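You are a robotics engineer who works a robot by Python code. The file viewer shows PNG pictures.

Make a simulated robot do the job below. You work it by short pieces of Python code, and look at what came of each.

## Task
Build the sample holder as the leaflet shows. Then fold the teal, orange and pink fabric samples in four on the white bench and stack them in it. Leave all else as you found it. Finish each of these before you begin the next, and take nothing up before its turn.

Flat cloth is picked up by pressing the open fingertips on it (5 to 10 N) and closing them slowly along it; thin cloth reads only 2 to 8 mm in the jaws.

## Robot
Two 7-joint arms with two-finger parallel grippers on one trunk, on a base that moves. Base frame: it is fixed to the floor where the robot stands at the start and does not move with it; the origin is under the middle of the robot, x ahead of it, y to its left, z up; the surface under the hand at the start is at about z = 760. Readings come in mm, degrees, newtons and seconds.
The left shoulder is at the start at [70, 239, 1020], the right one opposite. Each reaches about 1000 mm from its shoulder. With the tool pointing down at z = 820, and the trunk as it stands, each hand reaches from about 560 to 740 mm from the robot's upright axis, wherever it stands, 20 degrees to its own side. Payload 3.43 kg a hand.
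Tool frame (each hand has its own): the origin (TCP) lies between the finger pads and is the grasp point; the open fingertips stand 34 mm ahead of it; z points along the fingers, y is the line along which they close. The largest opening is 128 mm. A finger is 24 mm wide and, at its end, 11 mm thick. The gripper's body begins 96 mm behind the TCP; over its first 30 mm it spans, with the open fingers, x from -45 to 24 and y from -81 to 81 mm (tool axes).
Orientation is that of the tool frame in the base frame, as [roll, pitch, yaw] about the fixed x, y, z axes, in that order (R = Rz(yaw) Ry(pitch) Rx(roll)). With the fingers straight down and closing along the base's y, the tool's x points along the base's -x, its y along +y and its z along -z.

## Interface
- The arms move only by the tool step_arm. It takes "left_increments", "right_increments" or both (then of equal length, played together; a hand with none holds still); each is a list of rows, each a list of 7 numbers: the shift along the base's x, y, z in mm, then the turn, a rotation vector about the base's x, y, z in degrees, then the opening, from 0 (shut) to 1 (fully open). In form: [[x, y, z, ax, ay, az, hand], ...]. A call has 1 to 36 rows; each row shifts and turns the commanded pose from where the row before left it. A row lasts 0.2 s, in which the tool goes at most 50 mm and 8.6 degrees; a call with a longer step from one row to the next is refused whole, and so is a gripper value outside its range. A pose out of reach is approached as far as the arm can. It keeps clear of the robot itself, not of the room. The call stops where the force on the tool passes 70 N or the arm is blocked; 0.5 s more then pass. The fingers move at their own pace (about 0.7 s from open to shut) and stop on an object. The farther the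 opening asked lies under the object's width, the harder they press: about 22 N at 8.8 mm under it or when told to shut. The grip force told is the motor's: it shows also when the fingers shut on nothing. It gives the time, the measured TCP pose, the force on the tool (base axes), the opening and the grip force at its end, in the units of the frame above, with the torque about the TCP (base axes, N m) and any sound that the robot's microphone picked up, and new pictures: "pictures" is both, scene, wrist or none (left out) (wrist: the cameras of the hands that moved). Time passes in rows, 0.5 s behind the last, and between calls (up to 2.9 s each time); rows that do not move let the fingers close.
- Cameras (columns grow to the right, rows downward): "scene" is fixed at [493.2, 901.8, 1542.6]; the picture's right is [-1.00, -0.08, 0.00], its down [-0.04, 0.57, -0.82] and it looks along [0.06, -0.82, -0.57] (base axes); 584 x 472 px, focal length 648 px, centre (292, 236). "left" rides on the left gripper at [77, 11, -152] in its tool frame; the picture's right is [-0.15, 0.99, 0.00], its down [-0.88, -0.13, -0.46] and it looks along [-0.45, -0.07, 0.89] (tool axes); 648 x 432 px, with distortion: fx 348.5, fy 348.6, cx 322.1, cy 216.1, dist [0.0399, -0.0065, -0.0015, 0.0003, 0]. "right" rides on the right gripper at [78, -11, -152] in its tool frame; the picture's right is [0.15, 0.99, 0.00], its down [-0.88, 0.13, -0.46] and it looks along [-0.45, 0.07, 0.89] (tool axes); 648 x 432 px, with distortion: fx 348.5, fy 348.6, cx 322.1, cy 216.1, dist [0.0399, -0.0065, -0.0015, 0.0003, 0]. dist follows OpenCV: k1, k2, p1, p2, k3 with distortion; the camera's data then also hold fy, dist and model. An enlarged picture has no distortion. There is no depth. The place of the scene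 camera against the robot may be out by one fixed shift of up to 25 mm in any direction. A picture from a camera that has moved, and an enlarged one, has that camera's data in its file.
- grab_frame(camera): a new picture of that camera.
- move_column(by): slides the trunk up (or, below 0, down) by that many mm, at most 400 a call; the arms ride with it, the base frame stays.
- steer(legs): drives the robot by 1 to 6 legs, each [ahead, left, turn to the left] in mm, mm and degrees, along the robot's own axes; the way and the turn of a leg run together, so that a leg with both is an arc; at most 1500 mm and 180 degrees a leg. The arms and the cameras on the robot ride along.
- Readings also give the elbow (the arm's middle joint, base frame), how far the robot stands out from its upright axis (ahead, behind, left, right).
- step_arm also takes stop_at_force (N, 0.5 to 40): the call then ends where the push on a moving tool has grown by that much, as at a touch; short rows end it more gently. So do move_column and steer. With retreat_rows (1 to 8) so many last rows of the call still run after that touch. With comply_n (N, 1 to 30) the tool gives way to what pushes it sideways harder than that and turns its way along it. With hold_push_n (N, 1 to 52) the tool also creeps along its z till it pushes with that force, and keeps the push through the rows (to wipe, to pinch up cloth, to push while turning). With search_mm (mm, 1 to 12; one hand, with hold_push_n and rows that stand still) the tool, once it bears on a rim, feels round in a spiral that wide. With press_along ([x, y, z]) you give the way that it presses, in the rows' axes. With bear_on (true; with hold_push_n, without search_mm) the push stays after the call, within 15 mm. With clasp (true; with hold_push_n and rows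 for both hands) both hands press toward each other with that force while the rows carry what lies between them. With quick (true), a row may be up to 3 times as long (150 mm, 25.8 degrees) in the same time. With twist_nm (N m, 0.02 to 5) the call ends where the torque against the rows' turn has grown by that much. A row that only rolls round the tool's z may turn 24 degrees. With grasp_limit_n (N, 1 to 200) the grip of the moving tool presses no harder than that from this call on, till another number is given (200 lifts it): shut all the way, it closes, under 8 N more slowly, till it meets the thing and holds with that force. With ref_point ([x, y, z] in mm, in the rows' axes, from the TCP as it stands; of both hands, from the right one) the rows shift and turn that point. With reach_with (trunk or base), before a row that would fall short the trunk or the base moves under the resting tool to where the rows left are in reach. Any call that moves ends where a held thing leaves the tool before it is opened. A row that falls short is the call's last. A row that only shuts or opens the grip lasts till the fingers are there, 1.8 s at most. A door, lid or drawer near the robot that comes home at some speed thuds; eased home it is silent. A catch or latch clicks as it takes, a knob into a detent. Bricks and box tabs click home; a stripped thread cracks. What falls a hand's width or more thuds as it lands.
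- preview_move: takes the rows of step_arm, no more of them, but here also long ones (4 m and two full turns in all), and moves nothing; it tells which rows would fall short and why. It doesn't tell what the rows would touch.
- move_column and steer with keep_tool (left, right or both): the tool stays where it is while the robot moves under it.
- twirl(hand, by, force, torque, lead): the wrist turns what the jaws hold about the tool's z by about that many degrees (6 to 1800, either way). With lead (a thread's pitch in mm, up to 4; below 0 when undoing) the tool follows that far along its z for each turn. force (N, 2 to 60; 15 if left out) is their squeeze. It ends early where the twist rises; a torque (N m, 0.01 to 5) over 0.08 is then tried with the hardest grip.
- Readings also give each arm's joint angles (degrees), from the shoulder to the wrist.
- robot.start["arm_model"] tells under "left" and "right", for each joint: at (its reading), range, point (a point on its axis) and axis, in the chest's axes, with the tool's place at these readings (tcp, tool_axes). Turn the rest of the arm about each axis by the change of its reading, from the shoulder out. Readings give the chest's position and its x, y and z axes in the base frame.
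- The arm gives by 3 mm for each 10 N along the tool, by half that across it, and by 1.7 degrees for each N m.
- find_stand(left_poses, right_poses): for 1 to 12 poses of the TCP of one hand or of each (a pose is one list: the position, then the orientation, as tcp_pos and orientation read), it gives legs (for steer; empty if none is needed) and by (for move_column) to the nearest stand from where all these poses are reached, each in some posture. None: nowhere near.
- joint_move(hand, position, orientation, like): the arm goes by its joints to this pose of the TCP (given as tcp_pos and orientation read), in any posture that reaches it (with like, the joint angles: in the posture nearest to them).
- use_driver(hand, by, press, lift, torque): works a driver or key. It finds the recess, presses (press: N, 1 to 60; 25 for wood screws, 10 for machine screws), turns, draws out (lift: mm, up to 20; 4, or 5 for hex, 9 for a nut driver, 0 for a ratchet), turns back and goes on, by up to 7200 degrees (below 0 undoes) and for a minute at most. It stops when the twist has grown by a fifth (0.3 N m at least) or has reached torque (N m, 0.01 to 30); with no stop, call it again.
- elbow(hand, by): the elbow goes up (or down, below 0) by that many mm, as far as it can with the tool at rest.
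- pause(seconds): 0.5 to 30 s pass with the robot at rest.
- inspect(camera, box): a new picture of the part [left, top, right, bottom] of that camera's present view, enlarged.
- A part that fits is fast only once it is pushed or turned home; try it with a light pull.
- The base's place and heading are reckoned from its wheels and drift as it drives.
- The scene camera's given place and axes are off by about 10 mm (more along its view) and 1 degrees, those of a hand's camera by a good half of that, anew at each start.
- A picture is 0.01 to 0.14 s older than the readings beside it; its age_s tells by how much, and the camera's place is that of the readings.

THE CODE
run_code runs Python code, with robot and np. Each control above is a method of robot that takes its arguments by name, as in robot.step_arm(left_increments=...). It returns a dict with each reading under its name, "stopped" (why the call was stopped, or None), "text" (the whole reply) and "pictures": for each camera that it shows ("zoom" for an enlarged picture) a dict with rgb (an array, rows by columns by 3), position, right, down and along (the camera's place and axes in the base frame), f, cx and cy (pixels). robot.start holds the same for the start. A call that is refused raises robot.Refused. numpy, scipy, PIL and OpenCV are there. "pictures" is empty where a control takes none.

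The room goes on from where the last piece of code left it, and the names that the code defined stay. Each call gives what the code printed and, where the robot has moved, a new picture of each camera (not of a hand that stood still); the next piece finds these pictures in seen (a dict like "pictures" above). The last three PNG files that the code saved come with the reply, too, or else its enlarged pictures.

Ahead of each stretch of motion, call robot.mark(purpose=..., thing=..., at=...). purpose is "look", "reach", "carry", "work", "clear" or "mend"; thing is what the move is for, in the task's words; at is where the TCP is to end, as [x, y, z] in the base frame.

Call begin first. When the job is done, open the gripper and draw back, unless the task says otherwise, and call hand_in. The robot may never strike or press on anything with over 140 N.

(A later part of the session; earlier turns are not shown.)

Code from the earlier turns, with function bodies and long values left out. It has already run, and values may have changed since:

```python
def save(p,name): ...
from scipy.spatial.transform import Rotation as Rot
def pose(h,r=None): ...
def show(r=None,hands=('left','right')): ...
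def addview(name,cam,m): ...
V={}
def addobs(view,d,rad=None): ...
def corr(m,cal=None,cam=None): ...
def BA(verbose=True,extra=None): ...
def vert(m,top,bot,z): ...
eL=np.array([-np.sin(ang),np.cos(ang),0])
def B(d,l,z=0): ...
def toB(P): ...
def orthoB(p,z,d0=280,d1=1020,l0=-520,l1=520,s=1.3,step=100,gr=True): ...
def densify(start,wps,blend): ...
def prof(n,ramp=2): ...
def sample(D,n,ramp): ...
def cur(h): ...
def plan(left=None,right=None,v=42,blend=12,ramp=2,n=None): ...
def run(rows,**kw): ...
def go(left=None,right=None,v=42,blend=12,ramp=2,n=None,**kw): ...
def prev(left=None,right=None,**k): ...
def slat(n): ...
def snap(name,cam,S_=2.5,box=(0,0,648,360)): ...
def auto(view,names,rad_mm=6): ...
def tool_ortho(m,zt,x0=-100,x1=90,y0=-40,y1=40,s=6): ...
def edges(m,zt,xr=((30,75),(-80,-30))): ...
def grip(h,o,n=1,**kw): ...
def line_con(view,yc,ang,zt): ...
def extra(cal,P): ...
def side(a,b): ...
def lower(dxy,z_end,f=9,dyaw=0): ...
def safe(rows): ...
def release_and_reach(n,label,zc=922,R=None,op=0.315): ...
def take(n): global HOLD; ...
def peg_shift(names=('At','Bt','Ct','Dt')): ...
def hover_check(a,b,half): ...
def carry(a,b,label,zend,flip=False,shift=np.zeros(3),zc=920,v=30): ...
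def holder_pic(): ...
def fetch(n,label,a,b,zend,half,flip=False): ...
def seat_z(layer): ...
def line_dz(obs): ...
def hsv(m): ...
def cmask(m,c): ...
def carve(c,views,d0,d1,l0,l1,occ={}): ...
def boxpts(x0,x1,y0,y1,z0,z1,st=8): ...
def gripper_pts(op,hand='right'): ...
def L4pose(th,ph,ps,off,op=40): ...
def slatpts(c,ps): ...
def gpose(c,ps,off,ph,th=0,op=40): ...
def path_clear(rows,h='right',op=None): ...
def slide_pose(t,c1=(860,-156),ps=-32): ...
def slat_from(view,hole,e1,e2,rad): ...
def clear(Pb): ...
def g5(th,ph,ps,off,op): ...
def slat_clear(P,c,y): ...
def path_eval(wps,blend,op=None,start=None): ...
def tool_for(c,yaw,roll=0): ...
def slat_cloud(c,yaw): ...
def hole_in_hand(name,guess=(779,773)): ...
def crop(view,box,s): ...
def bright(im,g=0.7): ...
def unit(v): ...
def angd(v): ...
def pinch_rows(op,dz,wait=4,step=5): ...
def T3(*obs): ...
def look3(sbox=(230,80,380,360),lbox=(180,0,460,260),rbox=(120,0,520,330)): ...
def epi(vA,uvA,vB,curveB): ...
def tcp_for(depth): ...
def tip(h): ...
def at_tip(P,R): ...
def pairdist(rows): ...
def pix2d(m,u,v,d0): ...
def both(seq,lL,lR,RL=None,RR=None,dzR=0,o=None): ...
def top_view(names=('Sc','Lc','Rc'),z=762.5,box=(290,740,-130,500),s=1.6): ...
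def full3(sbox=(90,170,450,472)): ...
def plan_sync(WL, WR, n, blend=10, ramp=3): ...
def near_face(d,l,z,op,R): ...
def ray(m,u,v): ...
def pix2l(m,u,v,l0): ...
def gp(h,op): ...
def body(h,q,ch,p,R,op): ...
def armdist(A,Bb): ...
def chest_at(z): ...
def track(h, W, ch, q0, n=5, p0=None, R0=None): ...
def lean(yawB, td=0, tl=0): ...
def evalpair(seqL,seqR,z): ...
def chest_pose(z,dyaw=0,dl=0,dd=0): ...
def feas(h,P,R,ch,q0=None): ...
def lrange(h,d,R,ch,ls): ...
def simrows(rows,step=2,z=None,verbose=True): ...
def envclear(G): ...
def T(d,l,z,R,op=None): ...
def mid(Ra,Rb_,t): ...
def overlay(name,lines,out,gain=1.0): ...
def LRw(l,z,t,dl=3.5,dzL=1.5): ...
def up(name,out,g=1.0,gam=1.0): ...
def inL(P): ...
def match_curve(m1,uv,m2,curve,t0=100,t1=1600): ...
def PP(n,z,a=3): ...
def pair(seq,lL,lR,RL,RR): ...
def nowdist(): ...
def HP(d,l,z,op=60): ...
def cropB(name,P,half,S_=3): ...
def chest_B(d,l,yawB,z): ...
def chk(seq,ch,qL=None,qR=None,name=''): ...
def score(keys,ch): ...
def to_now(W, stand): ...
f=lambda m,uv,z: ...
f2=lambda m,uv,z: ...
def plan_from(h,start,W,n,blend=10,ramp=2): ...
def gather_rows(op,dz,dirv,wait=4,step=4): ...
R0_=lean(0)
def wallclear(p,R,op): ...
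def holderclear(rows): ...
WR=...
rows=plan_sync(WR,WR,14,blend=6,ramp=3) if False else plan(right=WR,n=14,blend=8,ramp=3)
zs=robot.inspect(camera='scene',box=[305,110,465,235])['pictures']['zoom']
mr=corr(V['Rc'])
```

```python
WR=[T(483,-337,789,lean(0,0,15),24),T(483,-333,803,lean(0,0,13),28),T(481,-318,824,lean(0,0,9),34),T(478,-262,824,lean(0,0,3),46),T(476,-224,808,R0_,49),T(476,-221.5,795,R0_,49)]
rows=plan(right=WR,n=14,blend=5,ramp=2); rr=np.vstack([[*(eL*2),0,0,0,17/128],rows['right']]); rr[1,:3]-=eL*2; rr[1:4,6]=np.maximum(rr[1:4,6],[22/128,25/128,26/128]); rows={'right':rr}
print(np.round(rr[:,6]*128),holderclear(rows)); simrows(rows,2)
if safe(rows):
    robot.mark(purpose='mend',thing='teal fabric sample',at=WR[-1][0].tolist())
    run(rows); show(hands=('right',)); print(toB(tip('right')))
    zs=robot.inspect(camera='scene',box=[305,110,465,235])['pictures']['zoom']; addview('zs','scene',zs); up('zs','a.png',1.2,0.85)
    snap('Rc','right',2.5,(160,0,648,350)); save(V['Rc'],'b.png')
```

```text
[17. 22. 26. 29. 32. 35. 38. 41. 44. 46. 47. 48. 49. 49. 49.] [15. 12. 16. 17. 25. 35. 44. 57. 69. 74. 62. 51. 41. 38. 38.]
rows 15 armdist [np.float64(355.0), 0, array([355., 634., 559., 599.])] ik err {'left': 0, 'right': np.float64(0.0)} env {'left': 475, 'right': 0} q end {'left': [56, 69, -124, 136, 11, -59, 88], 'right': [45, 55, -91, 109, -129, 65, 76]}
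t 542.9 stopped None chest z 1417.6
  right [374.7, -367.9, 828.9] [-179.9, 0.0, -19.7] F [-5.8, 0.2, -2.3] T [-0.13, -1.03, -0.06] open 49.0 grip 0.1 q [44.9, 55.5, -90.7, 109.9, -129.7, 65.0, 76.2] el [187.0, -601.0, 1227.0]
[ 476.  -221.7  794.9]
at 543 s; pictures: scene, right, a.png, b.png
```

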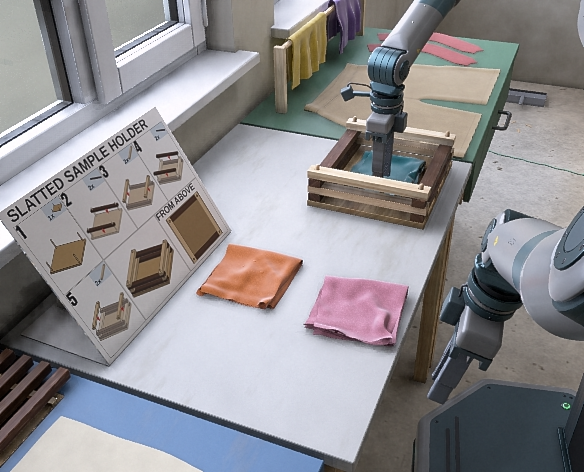

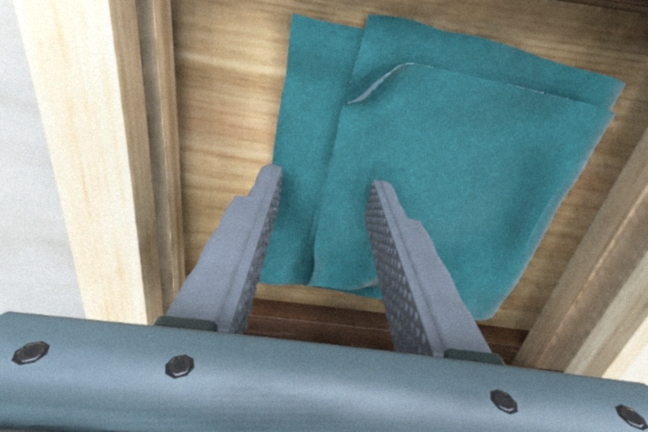

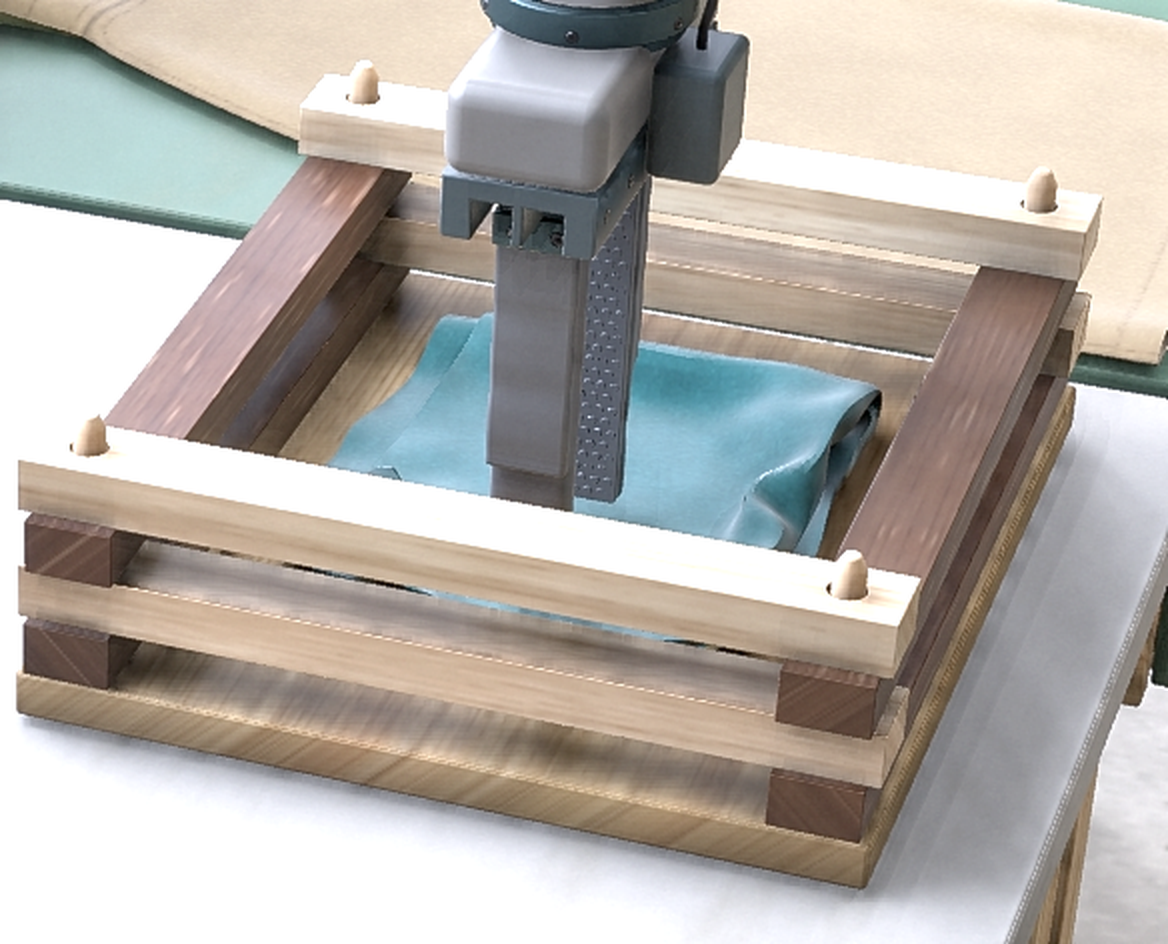

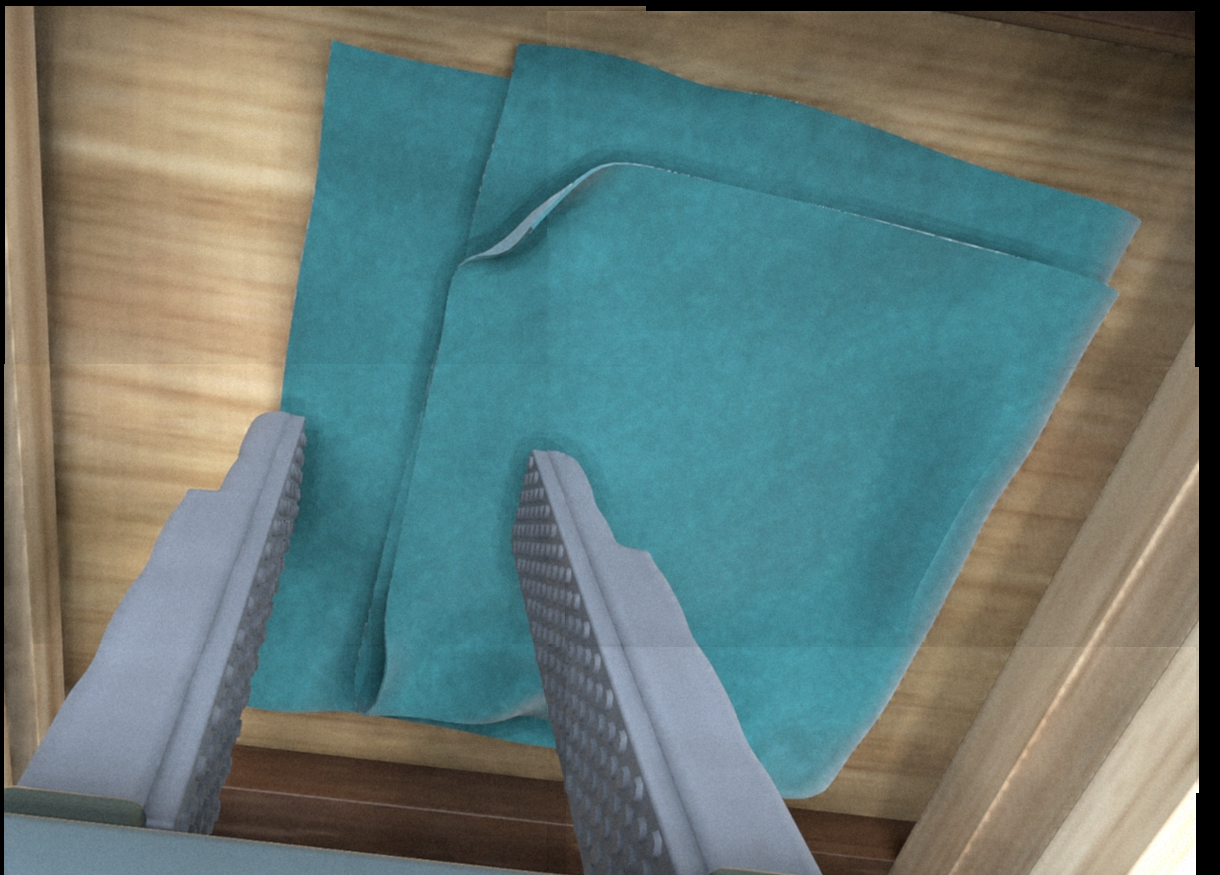

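```python
mr=corr(V['Rc'])
for uv in ((332,41),(312,220),(282,405),(250,705)): print('lower',f(mr,uv,781))
for uv in ((518,45),(470,235),(428,385),(400,520),(368,712)): print('upper',f(mr,uv,785))
for uv in ((1139,220),(1116,292),(985,520),(830,790)): print('A',f(mr,uv,790))
```

```text
lower [ 558.6 -193.   781. ]
lower [ 525.2 -192.3  781. ]
lower [ 483.4 -189.4  781. ]
lower [ 395.1 -187.8  781. ]
upper [ 562.9 -228.5  785. ]
upper [ 527.6 -225.7  785. ]
upper [ 494.4 -222.1  785. ]
upper [ 460.  -220.7  785. ]
upper [ 400.8 -220.4  785. ]
A [ 550.9 -357.6  790. ]
A [ 536.9 -360.3  790. ]
A [ 483.1 -356.9  790. ]
A [ 397.4 -351.5  790. ]
at 543 s; pictures: none, as the robot has not moved
```

```python
R_=[[0,0,-6,0,0,0,49/128],[0,0,-5,0,0,0,49/128]]+[[0,0,0,0,0,0,49/128]]*3
for i in range(6): R_.append(list(eL*11.5/6)+[0,0,0,(49-23*(i+1)/6)/128])
R_.append([0,0,0,0,0,0,26/128])
robot.mark(purpose='mend',thing='teal fabric sample',at=T(476,-210,782,R0_)[0].tolist())
r=run({'right':np.array(R_,float)},hold_push_n=3.5); show(hands=('right',)); print(toB(tip('right')))
snap('Rc','right',2.5,(160,0,648,350)); save(V['Rc'],'b.png')
```

```text
t 545.8 stopped None chest z 1417.6
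  right [378.5, -357.3, 814.9] [179.5, 0.0, -19.7] F [-6.2, -1.4, 2.5] T [-0.23, -1.03, -0.08] open 26.2 grip 1.0 q [43.9, 53.1, -90.5, 107.8, -130.8, 65.4, 76.8] el [195.0, -590.0, 1213.0]
[ 476.1 -210.8  780.9]
at 546 s; pictures: scene, right, b.png
```

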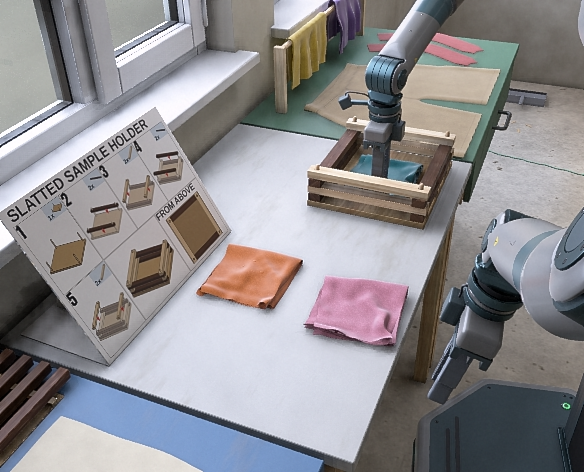

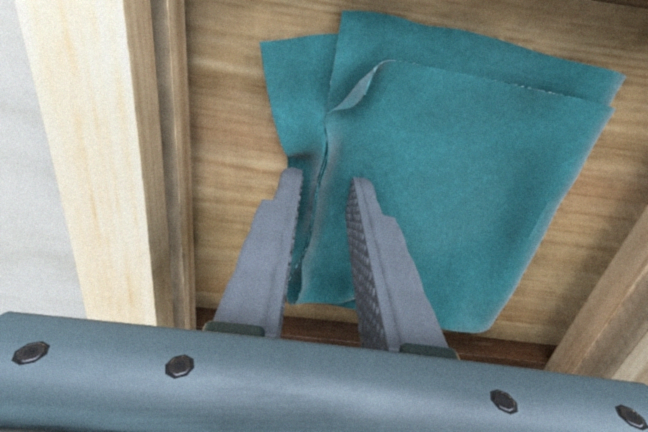

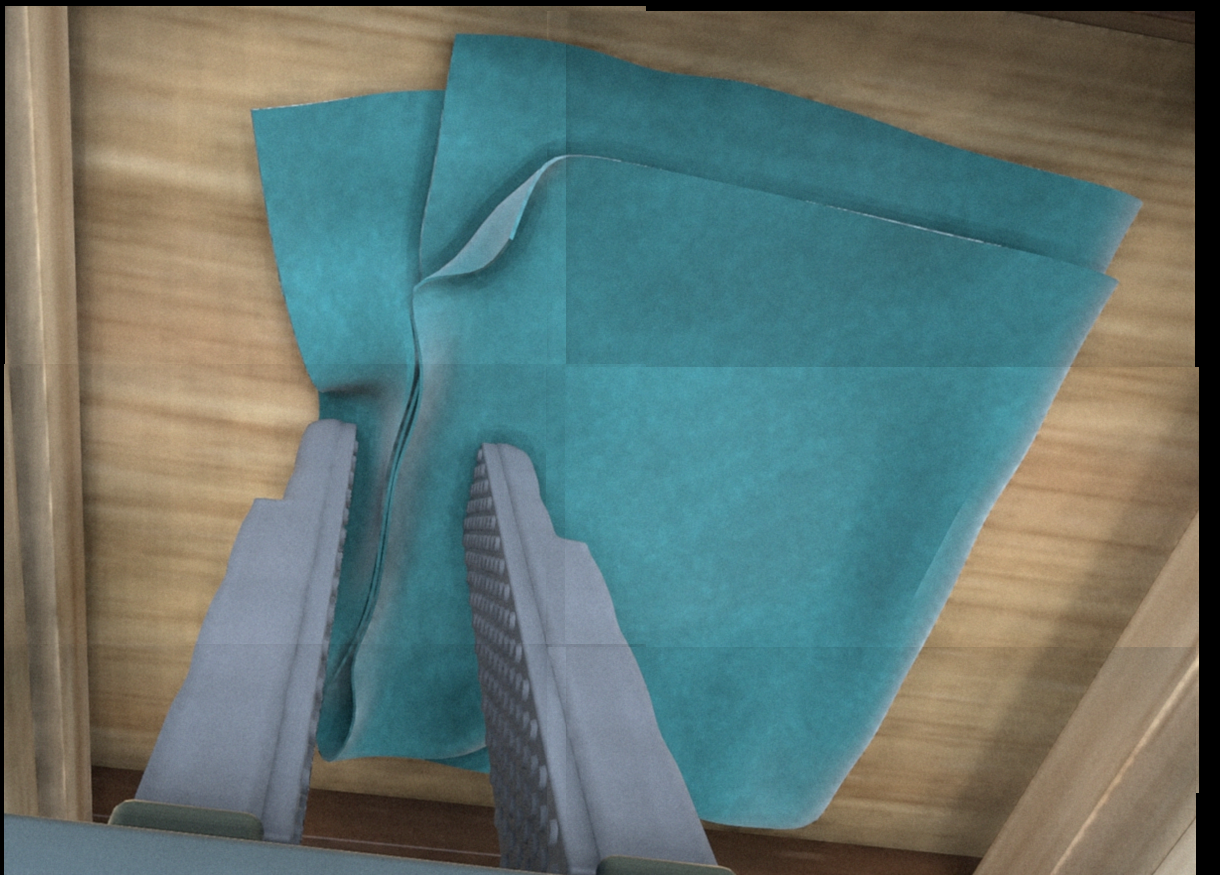

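```python
R_=[]
for i in range(5): R_.append(list(-eL*11.5/5)+[0,0,0,(26+23*(i+1)/5)/128])
R_.append([0,0,0,0,0,0,49/128])
robot.mark(purpose='mend',thing='teal fabric sample',at=T(476,-222,781,R0_)[0].tolist())
r=run({'right':np.array(R_,float)},hold_push_n=3.5); show(hands=('right',)); print(toB(tip('right')))
snap('Rc','right',2.5,(160,0,648,350)); save(V['Rc'],'b.png')
zr=robot.inspect(camera='right',box=[250,130,410,320])['pictures']['zoom']; addview('zr','right',zr); up('zr','a.png',1.5,0.9)
```

```text
t 547.3 stopped None chest z 1417.6
  right [375.6, -366.4, 814.9] [180.0, -0.3, -19.6] F [-4.7, 2.0, 2.7] T [-0.19, -0.91, -0.09] open 48.5 grip 0.0 q [43.4, 54.5, -90.3, 107.9, -130.9, 63.9, 75.8] el [188.0, -596.0, 1218.0]
[ 476.5 -220.   780.9]
at 547 s; pictures: scene, right, b.png, a.png
```

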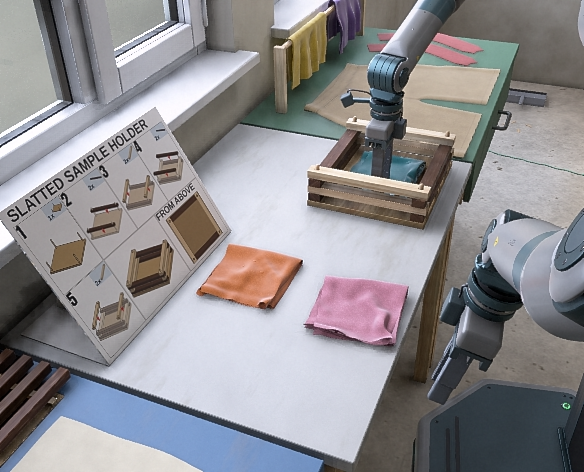

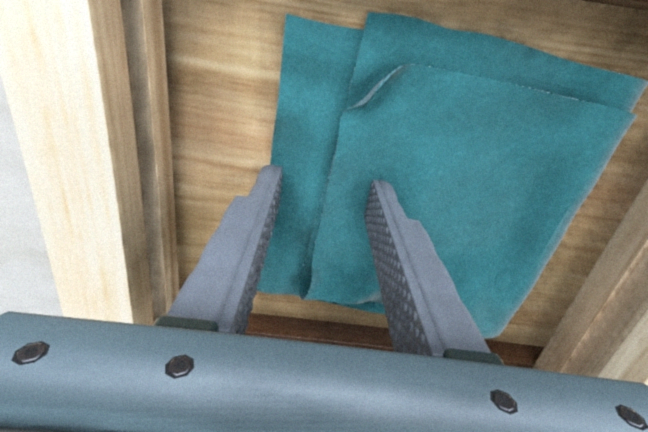

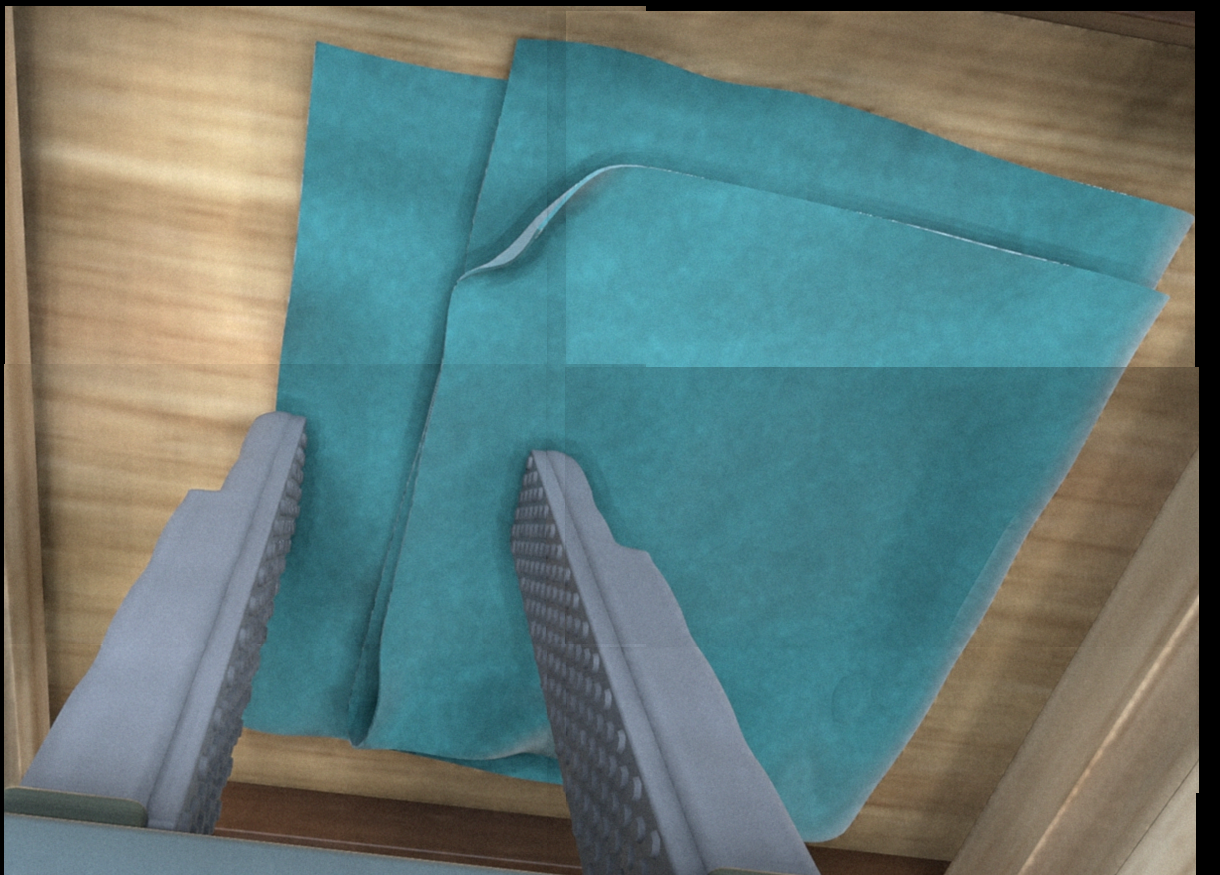

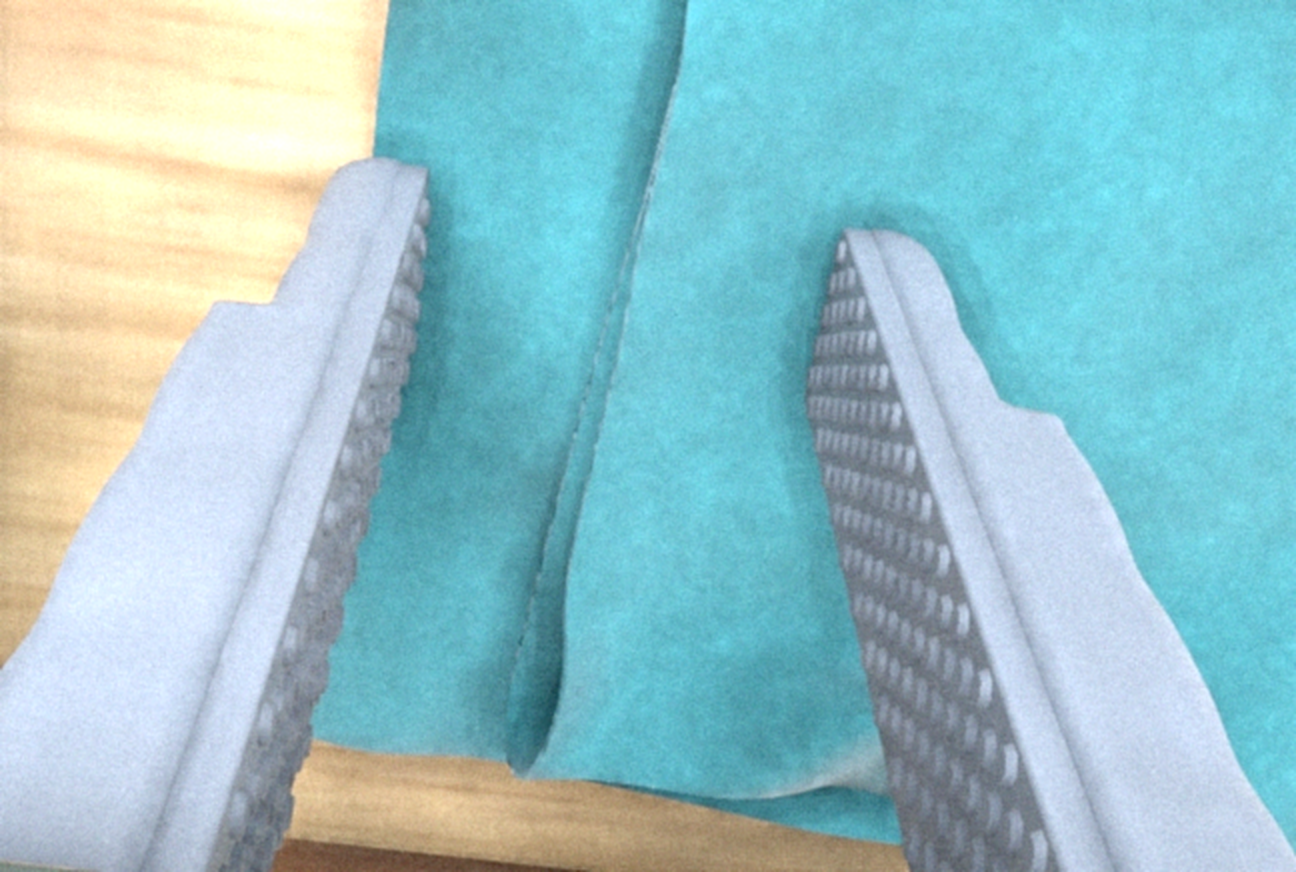

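```python
p_,R_=pose('right'); Rn=lean(0,0,-4.5)
ydir=R_[:,1]*np.sign(R_[:,1]@eL); yn=Rn[:,1]*np.sign(Rn[:,1]@eL)
pad=p_+R_[:,2]*34-ydir*24.3
pn=pad+yn*20-Rn[:,2]*34+np.array([0,0,0.5])
rv=np.degrees(Rot.from_matrix(Rn@R_.T).as_rotvec())
# tilt first (about the right pad), then close with the right finger still
p1=pad+yn*24.3-Rn[:,2]*34+np.array([0,0,0.5])
R_l=[list((p1-p_)/2)+list(rv/2)+[48.6/128]]*2
o=48.6
for o2 in (40,32,27,23,19,15,11,7,3,0):
    R_l.append(list(-yn*(o-o2)/2)+[0,0,0,o2/128]); o=o2
R_l.append([0,0,0,0,0,0,0])
robot.mark(purpose='mend',thing='teal fabric sample',at=(pad-Rn[:,2]*34).tolist())
r=run({'right':np.array(R_l,float)},hold_push_n=4); show(hands=('right',)); print(toB(tip('right')))
snap('Rc','right',2.5,(160,0,648,350)); save(V['Rc'],'b.png')
```

```text
t 550.0 stopped None chest z 1417.7
  right [366.6, -391.4, 815.8] [-175.3, 0.1, -19.3] F [-5.0, 2.6, 6.1] T [-0.05, -1.06, -0.17] open 2.3 grip 12.7 q [42.0, 59.2, -89.3, 107.2, -127.1, 56.2, 69.4] el [161.0, -615.0, 1235.0]
[ 476.2 -243.8  781.9]
at 550 s; pictures: scene, right, b.png
```

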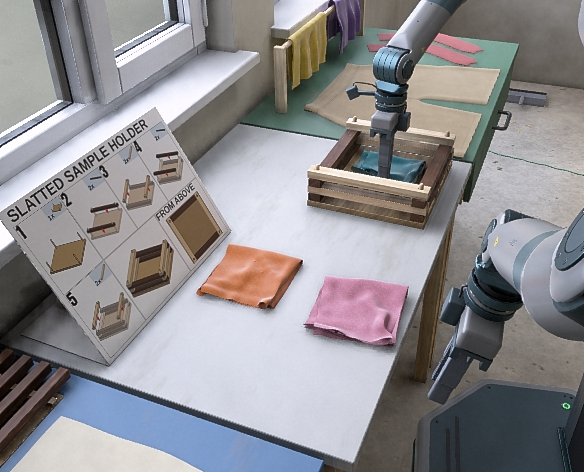

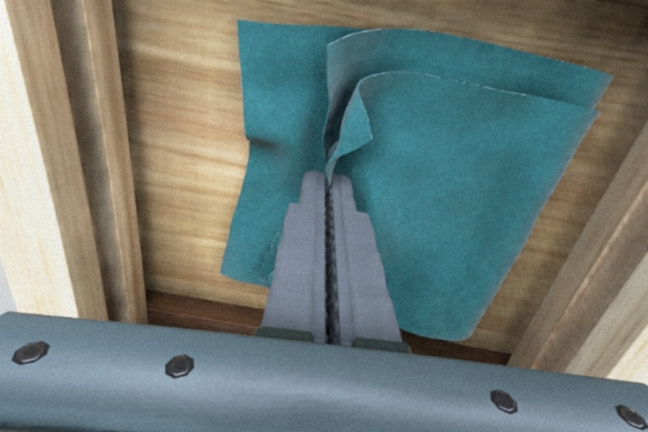

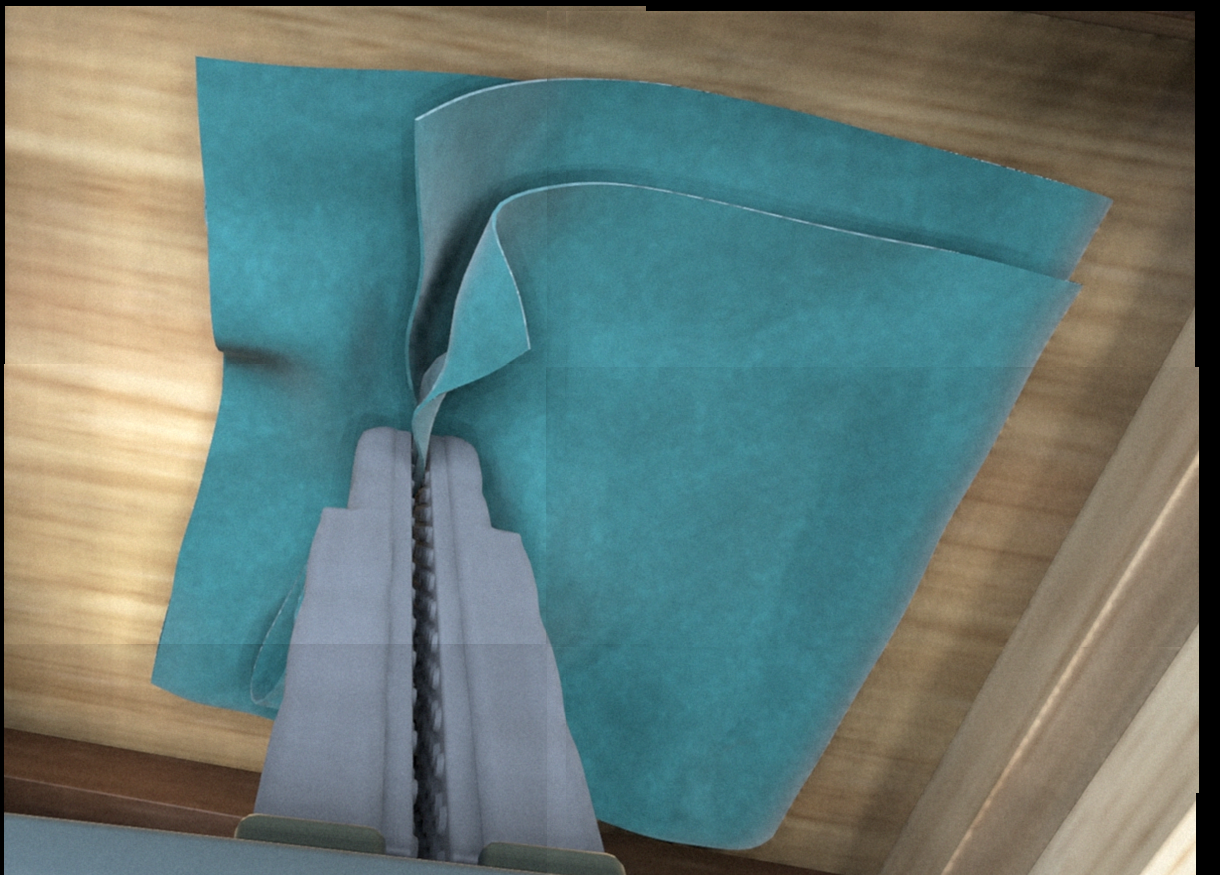

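```python
WR=[T(476,-245,803,lean(0,0,0),0),T(476,-243,822,lean(0,0,6),0),T(476,-222,816,lean(0,0,13),0),T(476,-214,797,lean(0,0,15),0),T(476,-213,790,lean(0,0,15),0)]
rows=plan(right=WR,n=14,blend=5,ramp=2); print(holderclear(rows))
if safe(rows):
    robot.mark(purpose='mend',thing='teal fabric sample',at=WR[-1][0].tolist())
    run(rows); show(hands=('right',)); print(toB(tip('right')))
    snap('Rc','right',2.5,(160,0,648,350)); save(V['Rc'],'b.png')
    zs=robot.inspect(camera='scene',box=[305,110,465,235])['pictures']['zoom']; addview('zs','scene',zs); up('zs','a.png',1.2,0.85)
```

```text
[79. 78. 77. 76. 74. 72. 69. 62. 54. 47. 39. 32. 28. 27.]
t 553.2 stopped None chest z 1417.6
  right [379.4, -353.1, 820.3] [164.8, -0.1, -20.0] F [-5.7, 0.5, -2.7] T [-0.3, -0.92, 0.17] open 2.3 grip 13.0 q [45.5, 45.5, -91.7, 106.6, -133.8, 83.9, 82.9] el [234.0, -555.0, 1191.0]
[ 475.5 -215.1  787.5]
at 553 s; pictures: scene, right, b.png, a.png
```

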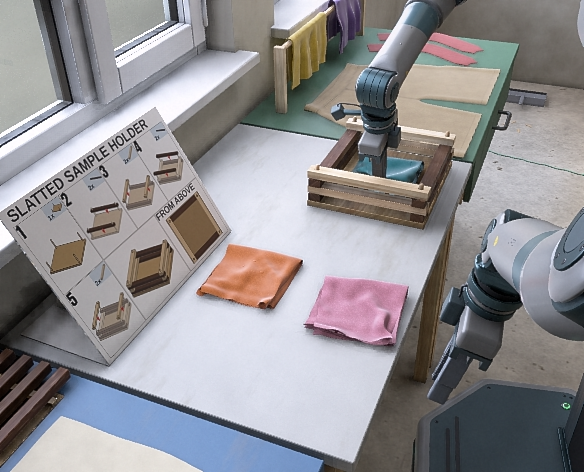

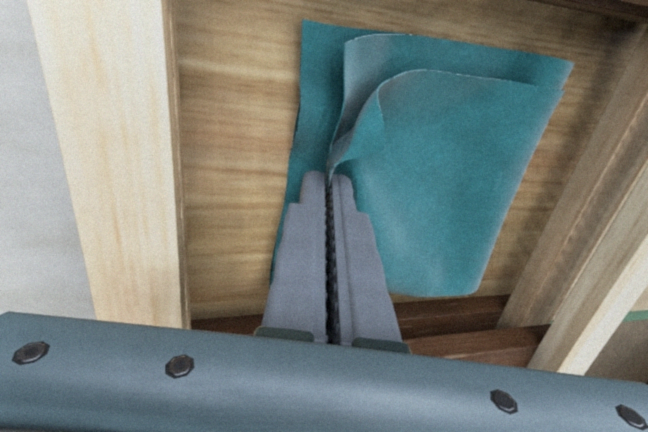

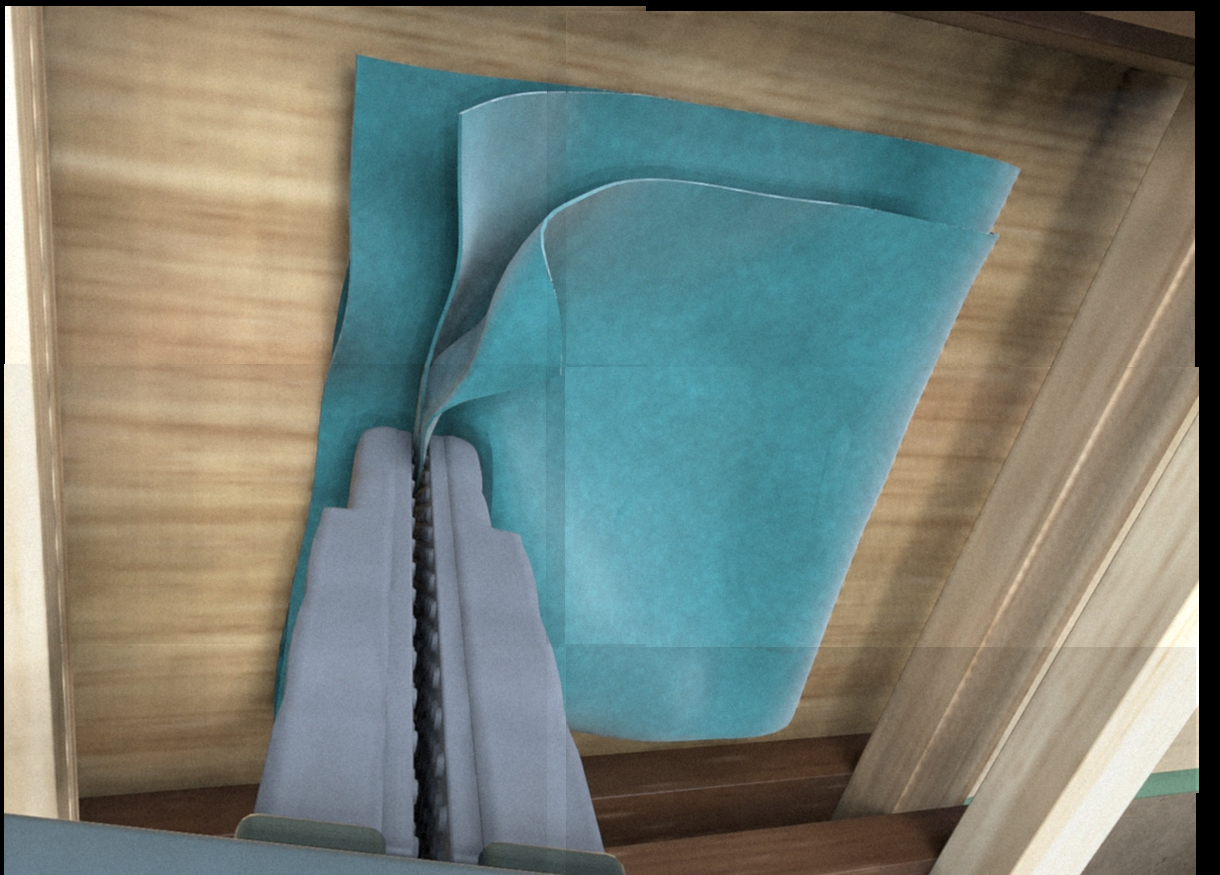

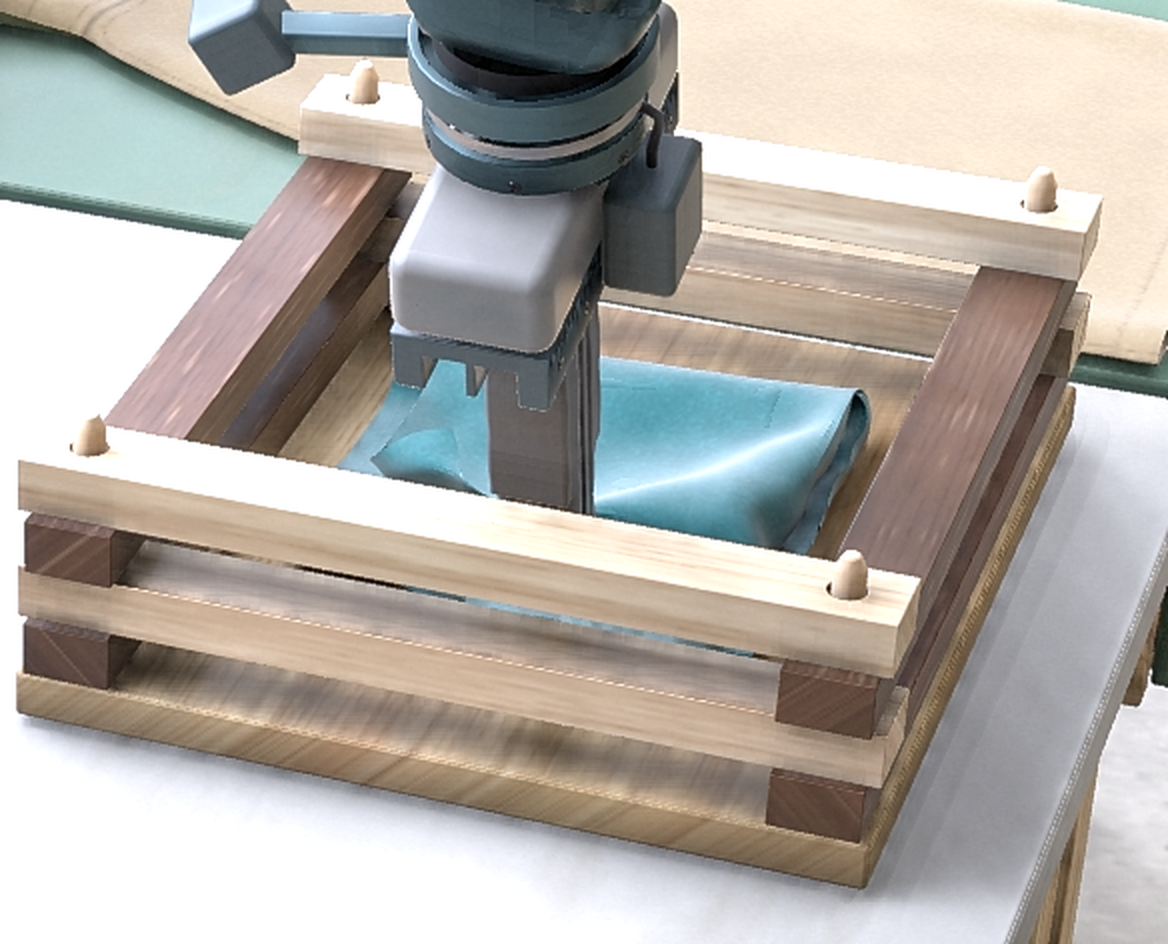

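```python
mr=corr(V['Rc']); ms=corr(V['zs'])
for uv in ((357,56),(350,260),(320,420),(278,690)): print('lower',f(mr,uv,781))
for uv in ((1019,170),(998,236),(880,480),(790,725)): print('A',f(mr,uv,790))
for uv,z in (((461,113),795),((460,260),800),((543,225),795),((562,372),803),((480,335),798),((640,180),787)): print(uv,f(mr,uv,z))
zr=robot.inspect(camera='right',box=[290,60,430,200])['pictures']['zoom']; addview('zr','right',zr); up('zr','a.png',1.2,0.9)
z2=robot.inspect(camera='scene',box=[340,150,410,195])['pictures']['zoom']; addview('zs2','scene',z2); up('zs2','b.png',1.3,0.8)
```

```text
lower [ 556.3 -193.9  781. ]
lower [ 520.2 -196.7  781. ]
lower [ 485.8 -193.9  781. ]
lower [ 412.4 -190.1  781. ]
A [ 555.7 -344.9  790. ]
A [ 541.6 -346.9  790. ]
A [ 479.3 -342.7  790. ]
A [ 396.8 -347.9  790. ]
(461, 113) [ 549.8 -210.7  795. ]
(460, 260) [ 525.5 -213.2  800. ]
(543, 225) [ 532.8 -230.7  795. ]
(562, 372) [ 506.4 -237.6  803. ]
(480, 335) [ 511.3 -220.7  798. ]
(640, 180) [ 542.7 -253.5  787. ]
at 553 s; pictures: a.png, b.png
```

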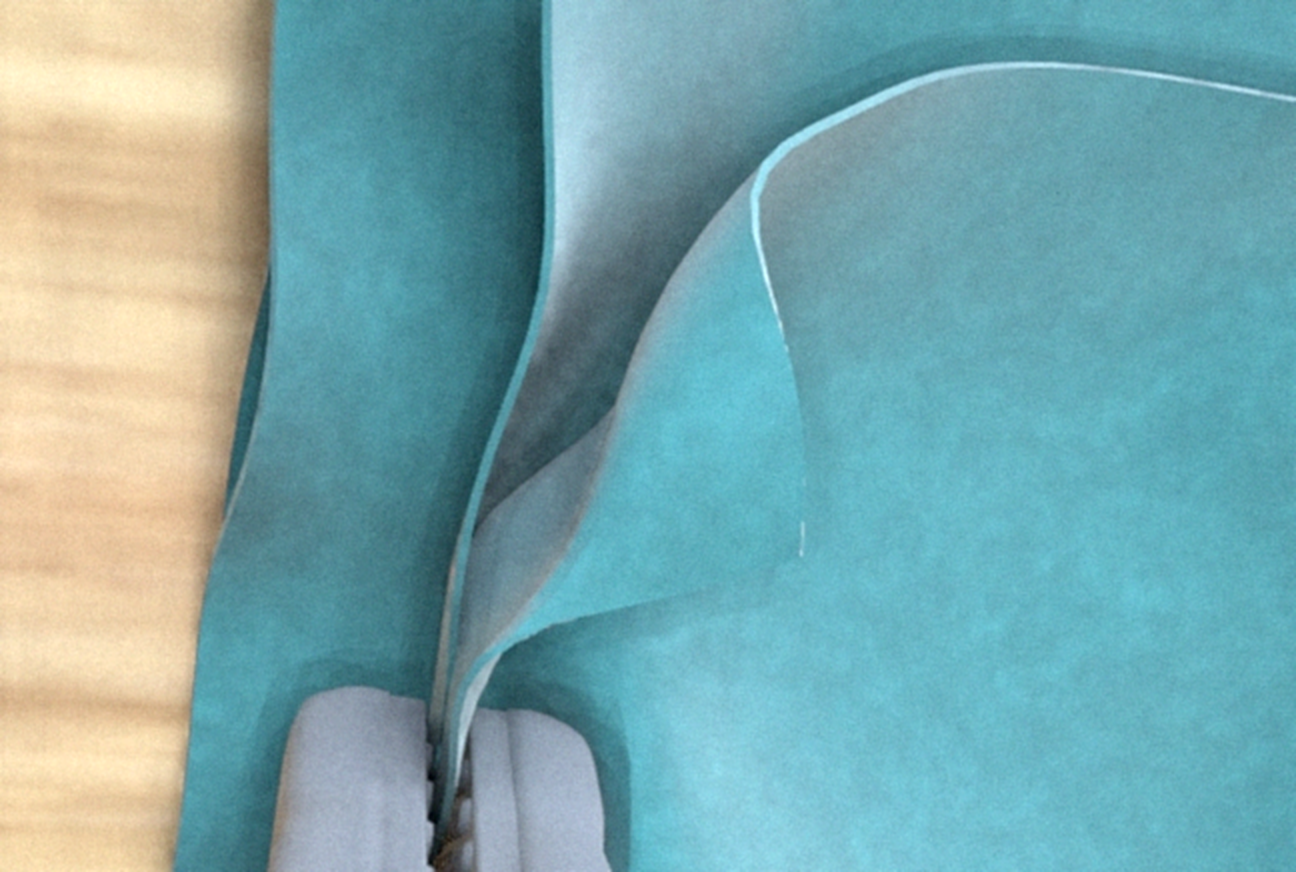

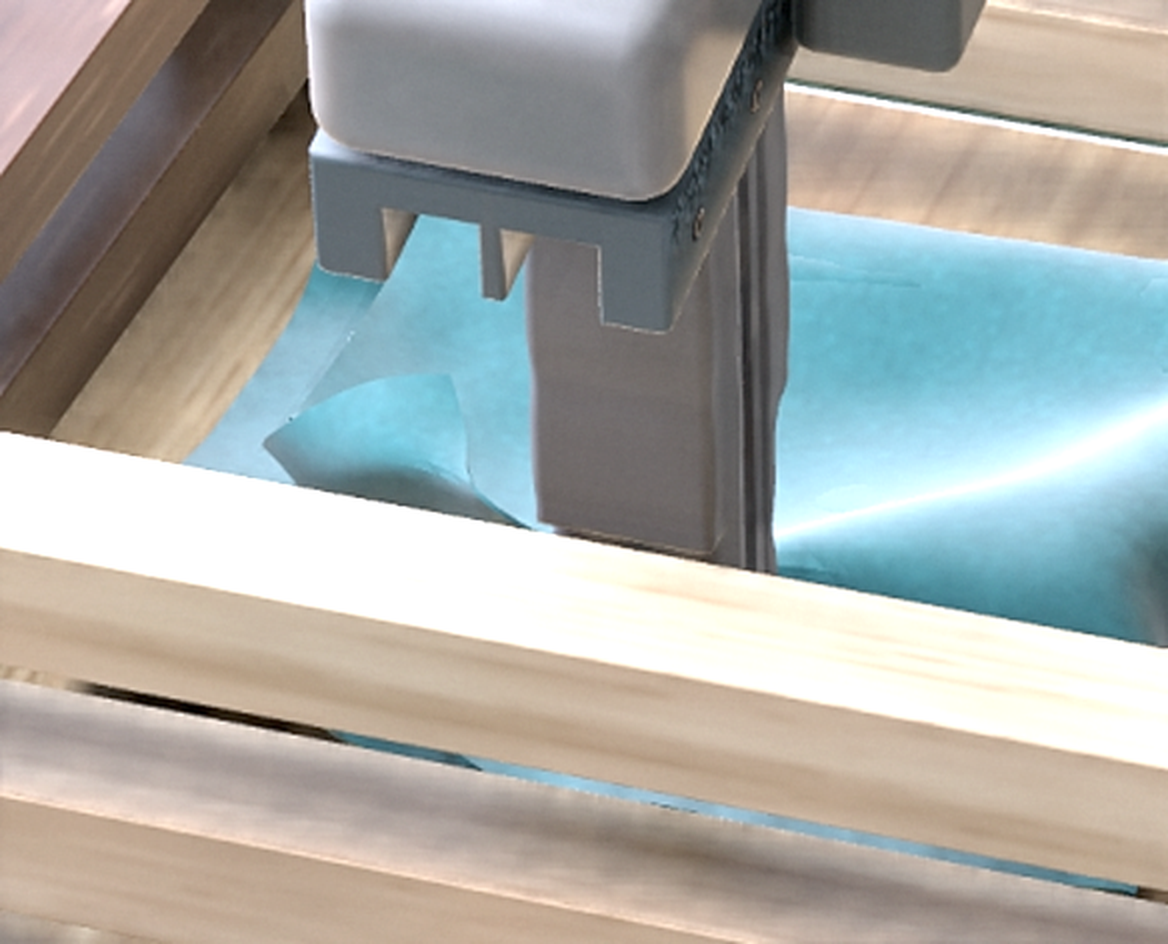

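```python
WR=[T(476,-216,791,lean(0,0,11),16),T(478,-224,796,lean(0,0,0),32),T(488,-233,797,lean(0,0,-12),46),T(497,-235,796,lean(0,0,-15),48)]
rr=plan(right=WR,n=8,blend=3,ramp=1)['right']; rr=np.vstack([[0,0,0,0,0,0,9/128],rr]); rr[1,6]=max(rr[1,6],14/128); rows={'right':rr}
print(np.round(rr[:,6]*128),holderclear(rows))
if safe(rows):
    robot.mark(purpose='mend',thing='teal fabric sample',at=WR[-1][0].tolist())
    run(rows); show(hands=('right',)); print(toB(tip('right')))
    snap('Rc','right',2.5,(160,0,648,350)); save(V['Rc'],'b.png')
    z2=robot.inspect(camera='scene',box=[335,145,425,200])['pictures']['zoom']; addview('zs2','scene',z2); up('zs2','a.png',1.3,0.8)
```

```text
[ 9. 14. 19. 26. 32. 37. 42. 47. 48.] [28. 32. 40. 44. 48. 50. 56. 55. 57.]
t 556.0 stopped None chest z 1418.1
  right [386.7, -396.3, 828.2] [-165.1, 0.1, -19.2] F [-4.8, -0.1, -2.7] T [0.04, -0.85, -0.28] open 47.6 grip 0.1 q [41.2, 62.4, -86.4, 103.9, -115.4, 45.7, 57.0] el [146.0, -626.0, 1249.0]
[ 496.7 -235.7  795.3]
at 556 s; pictures: scene, right, b.png, a.png
```

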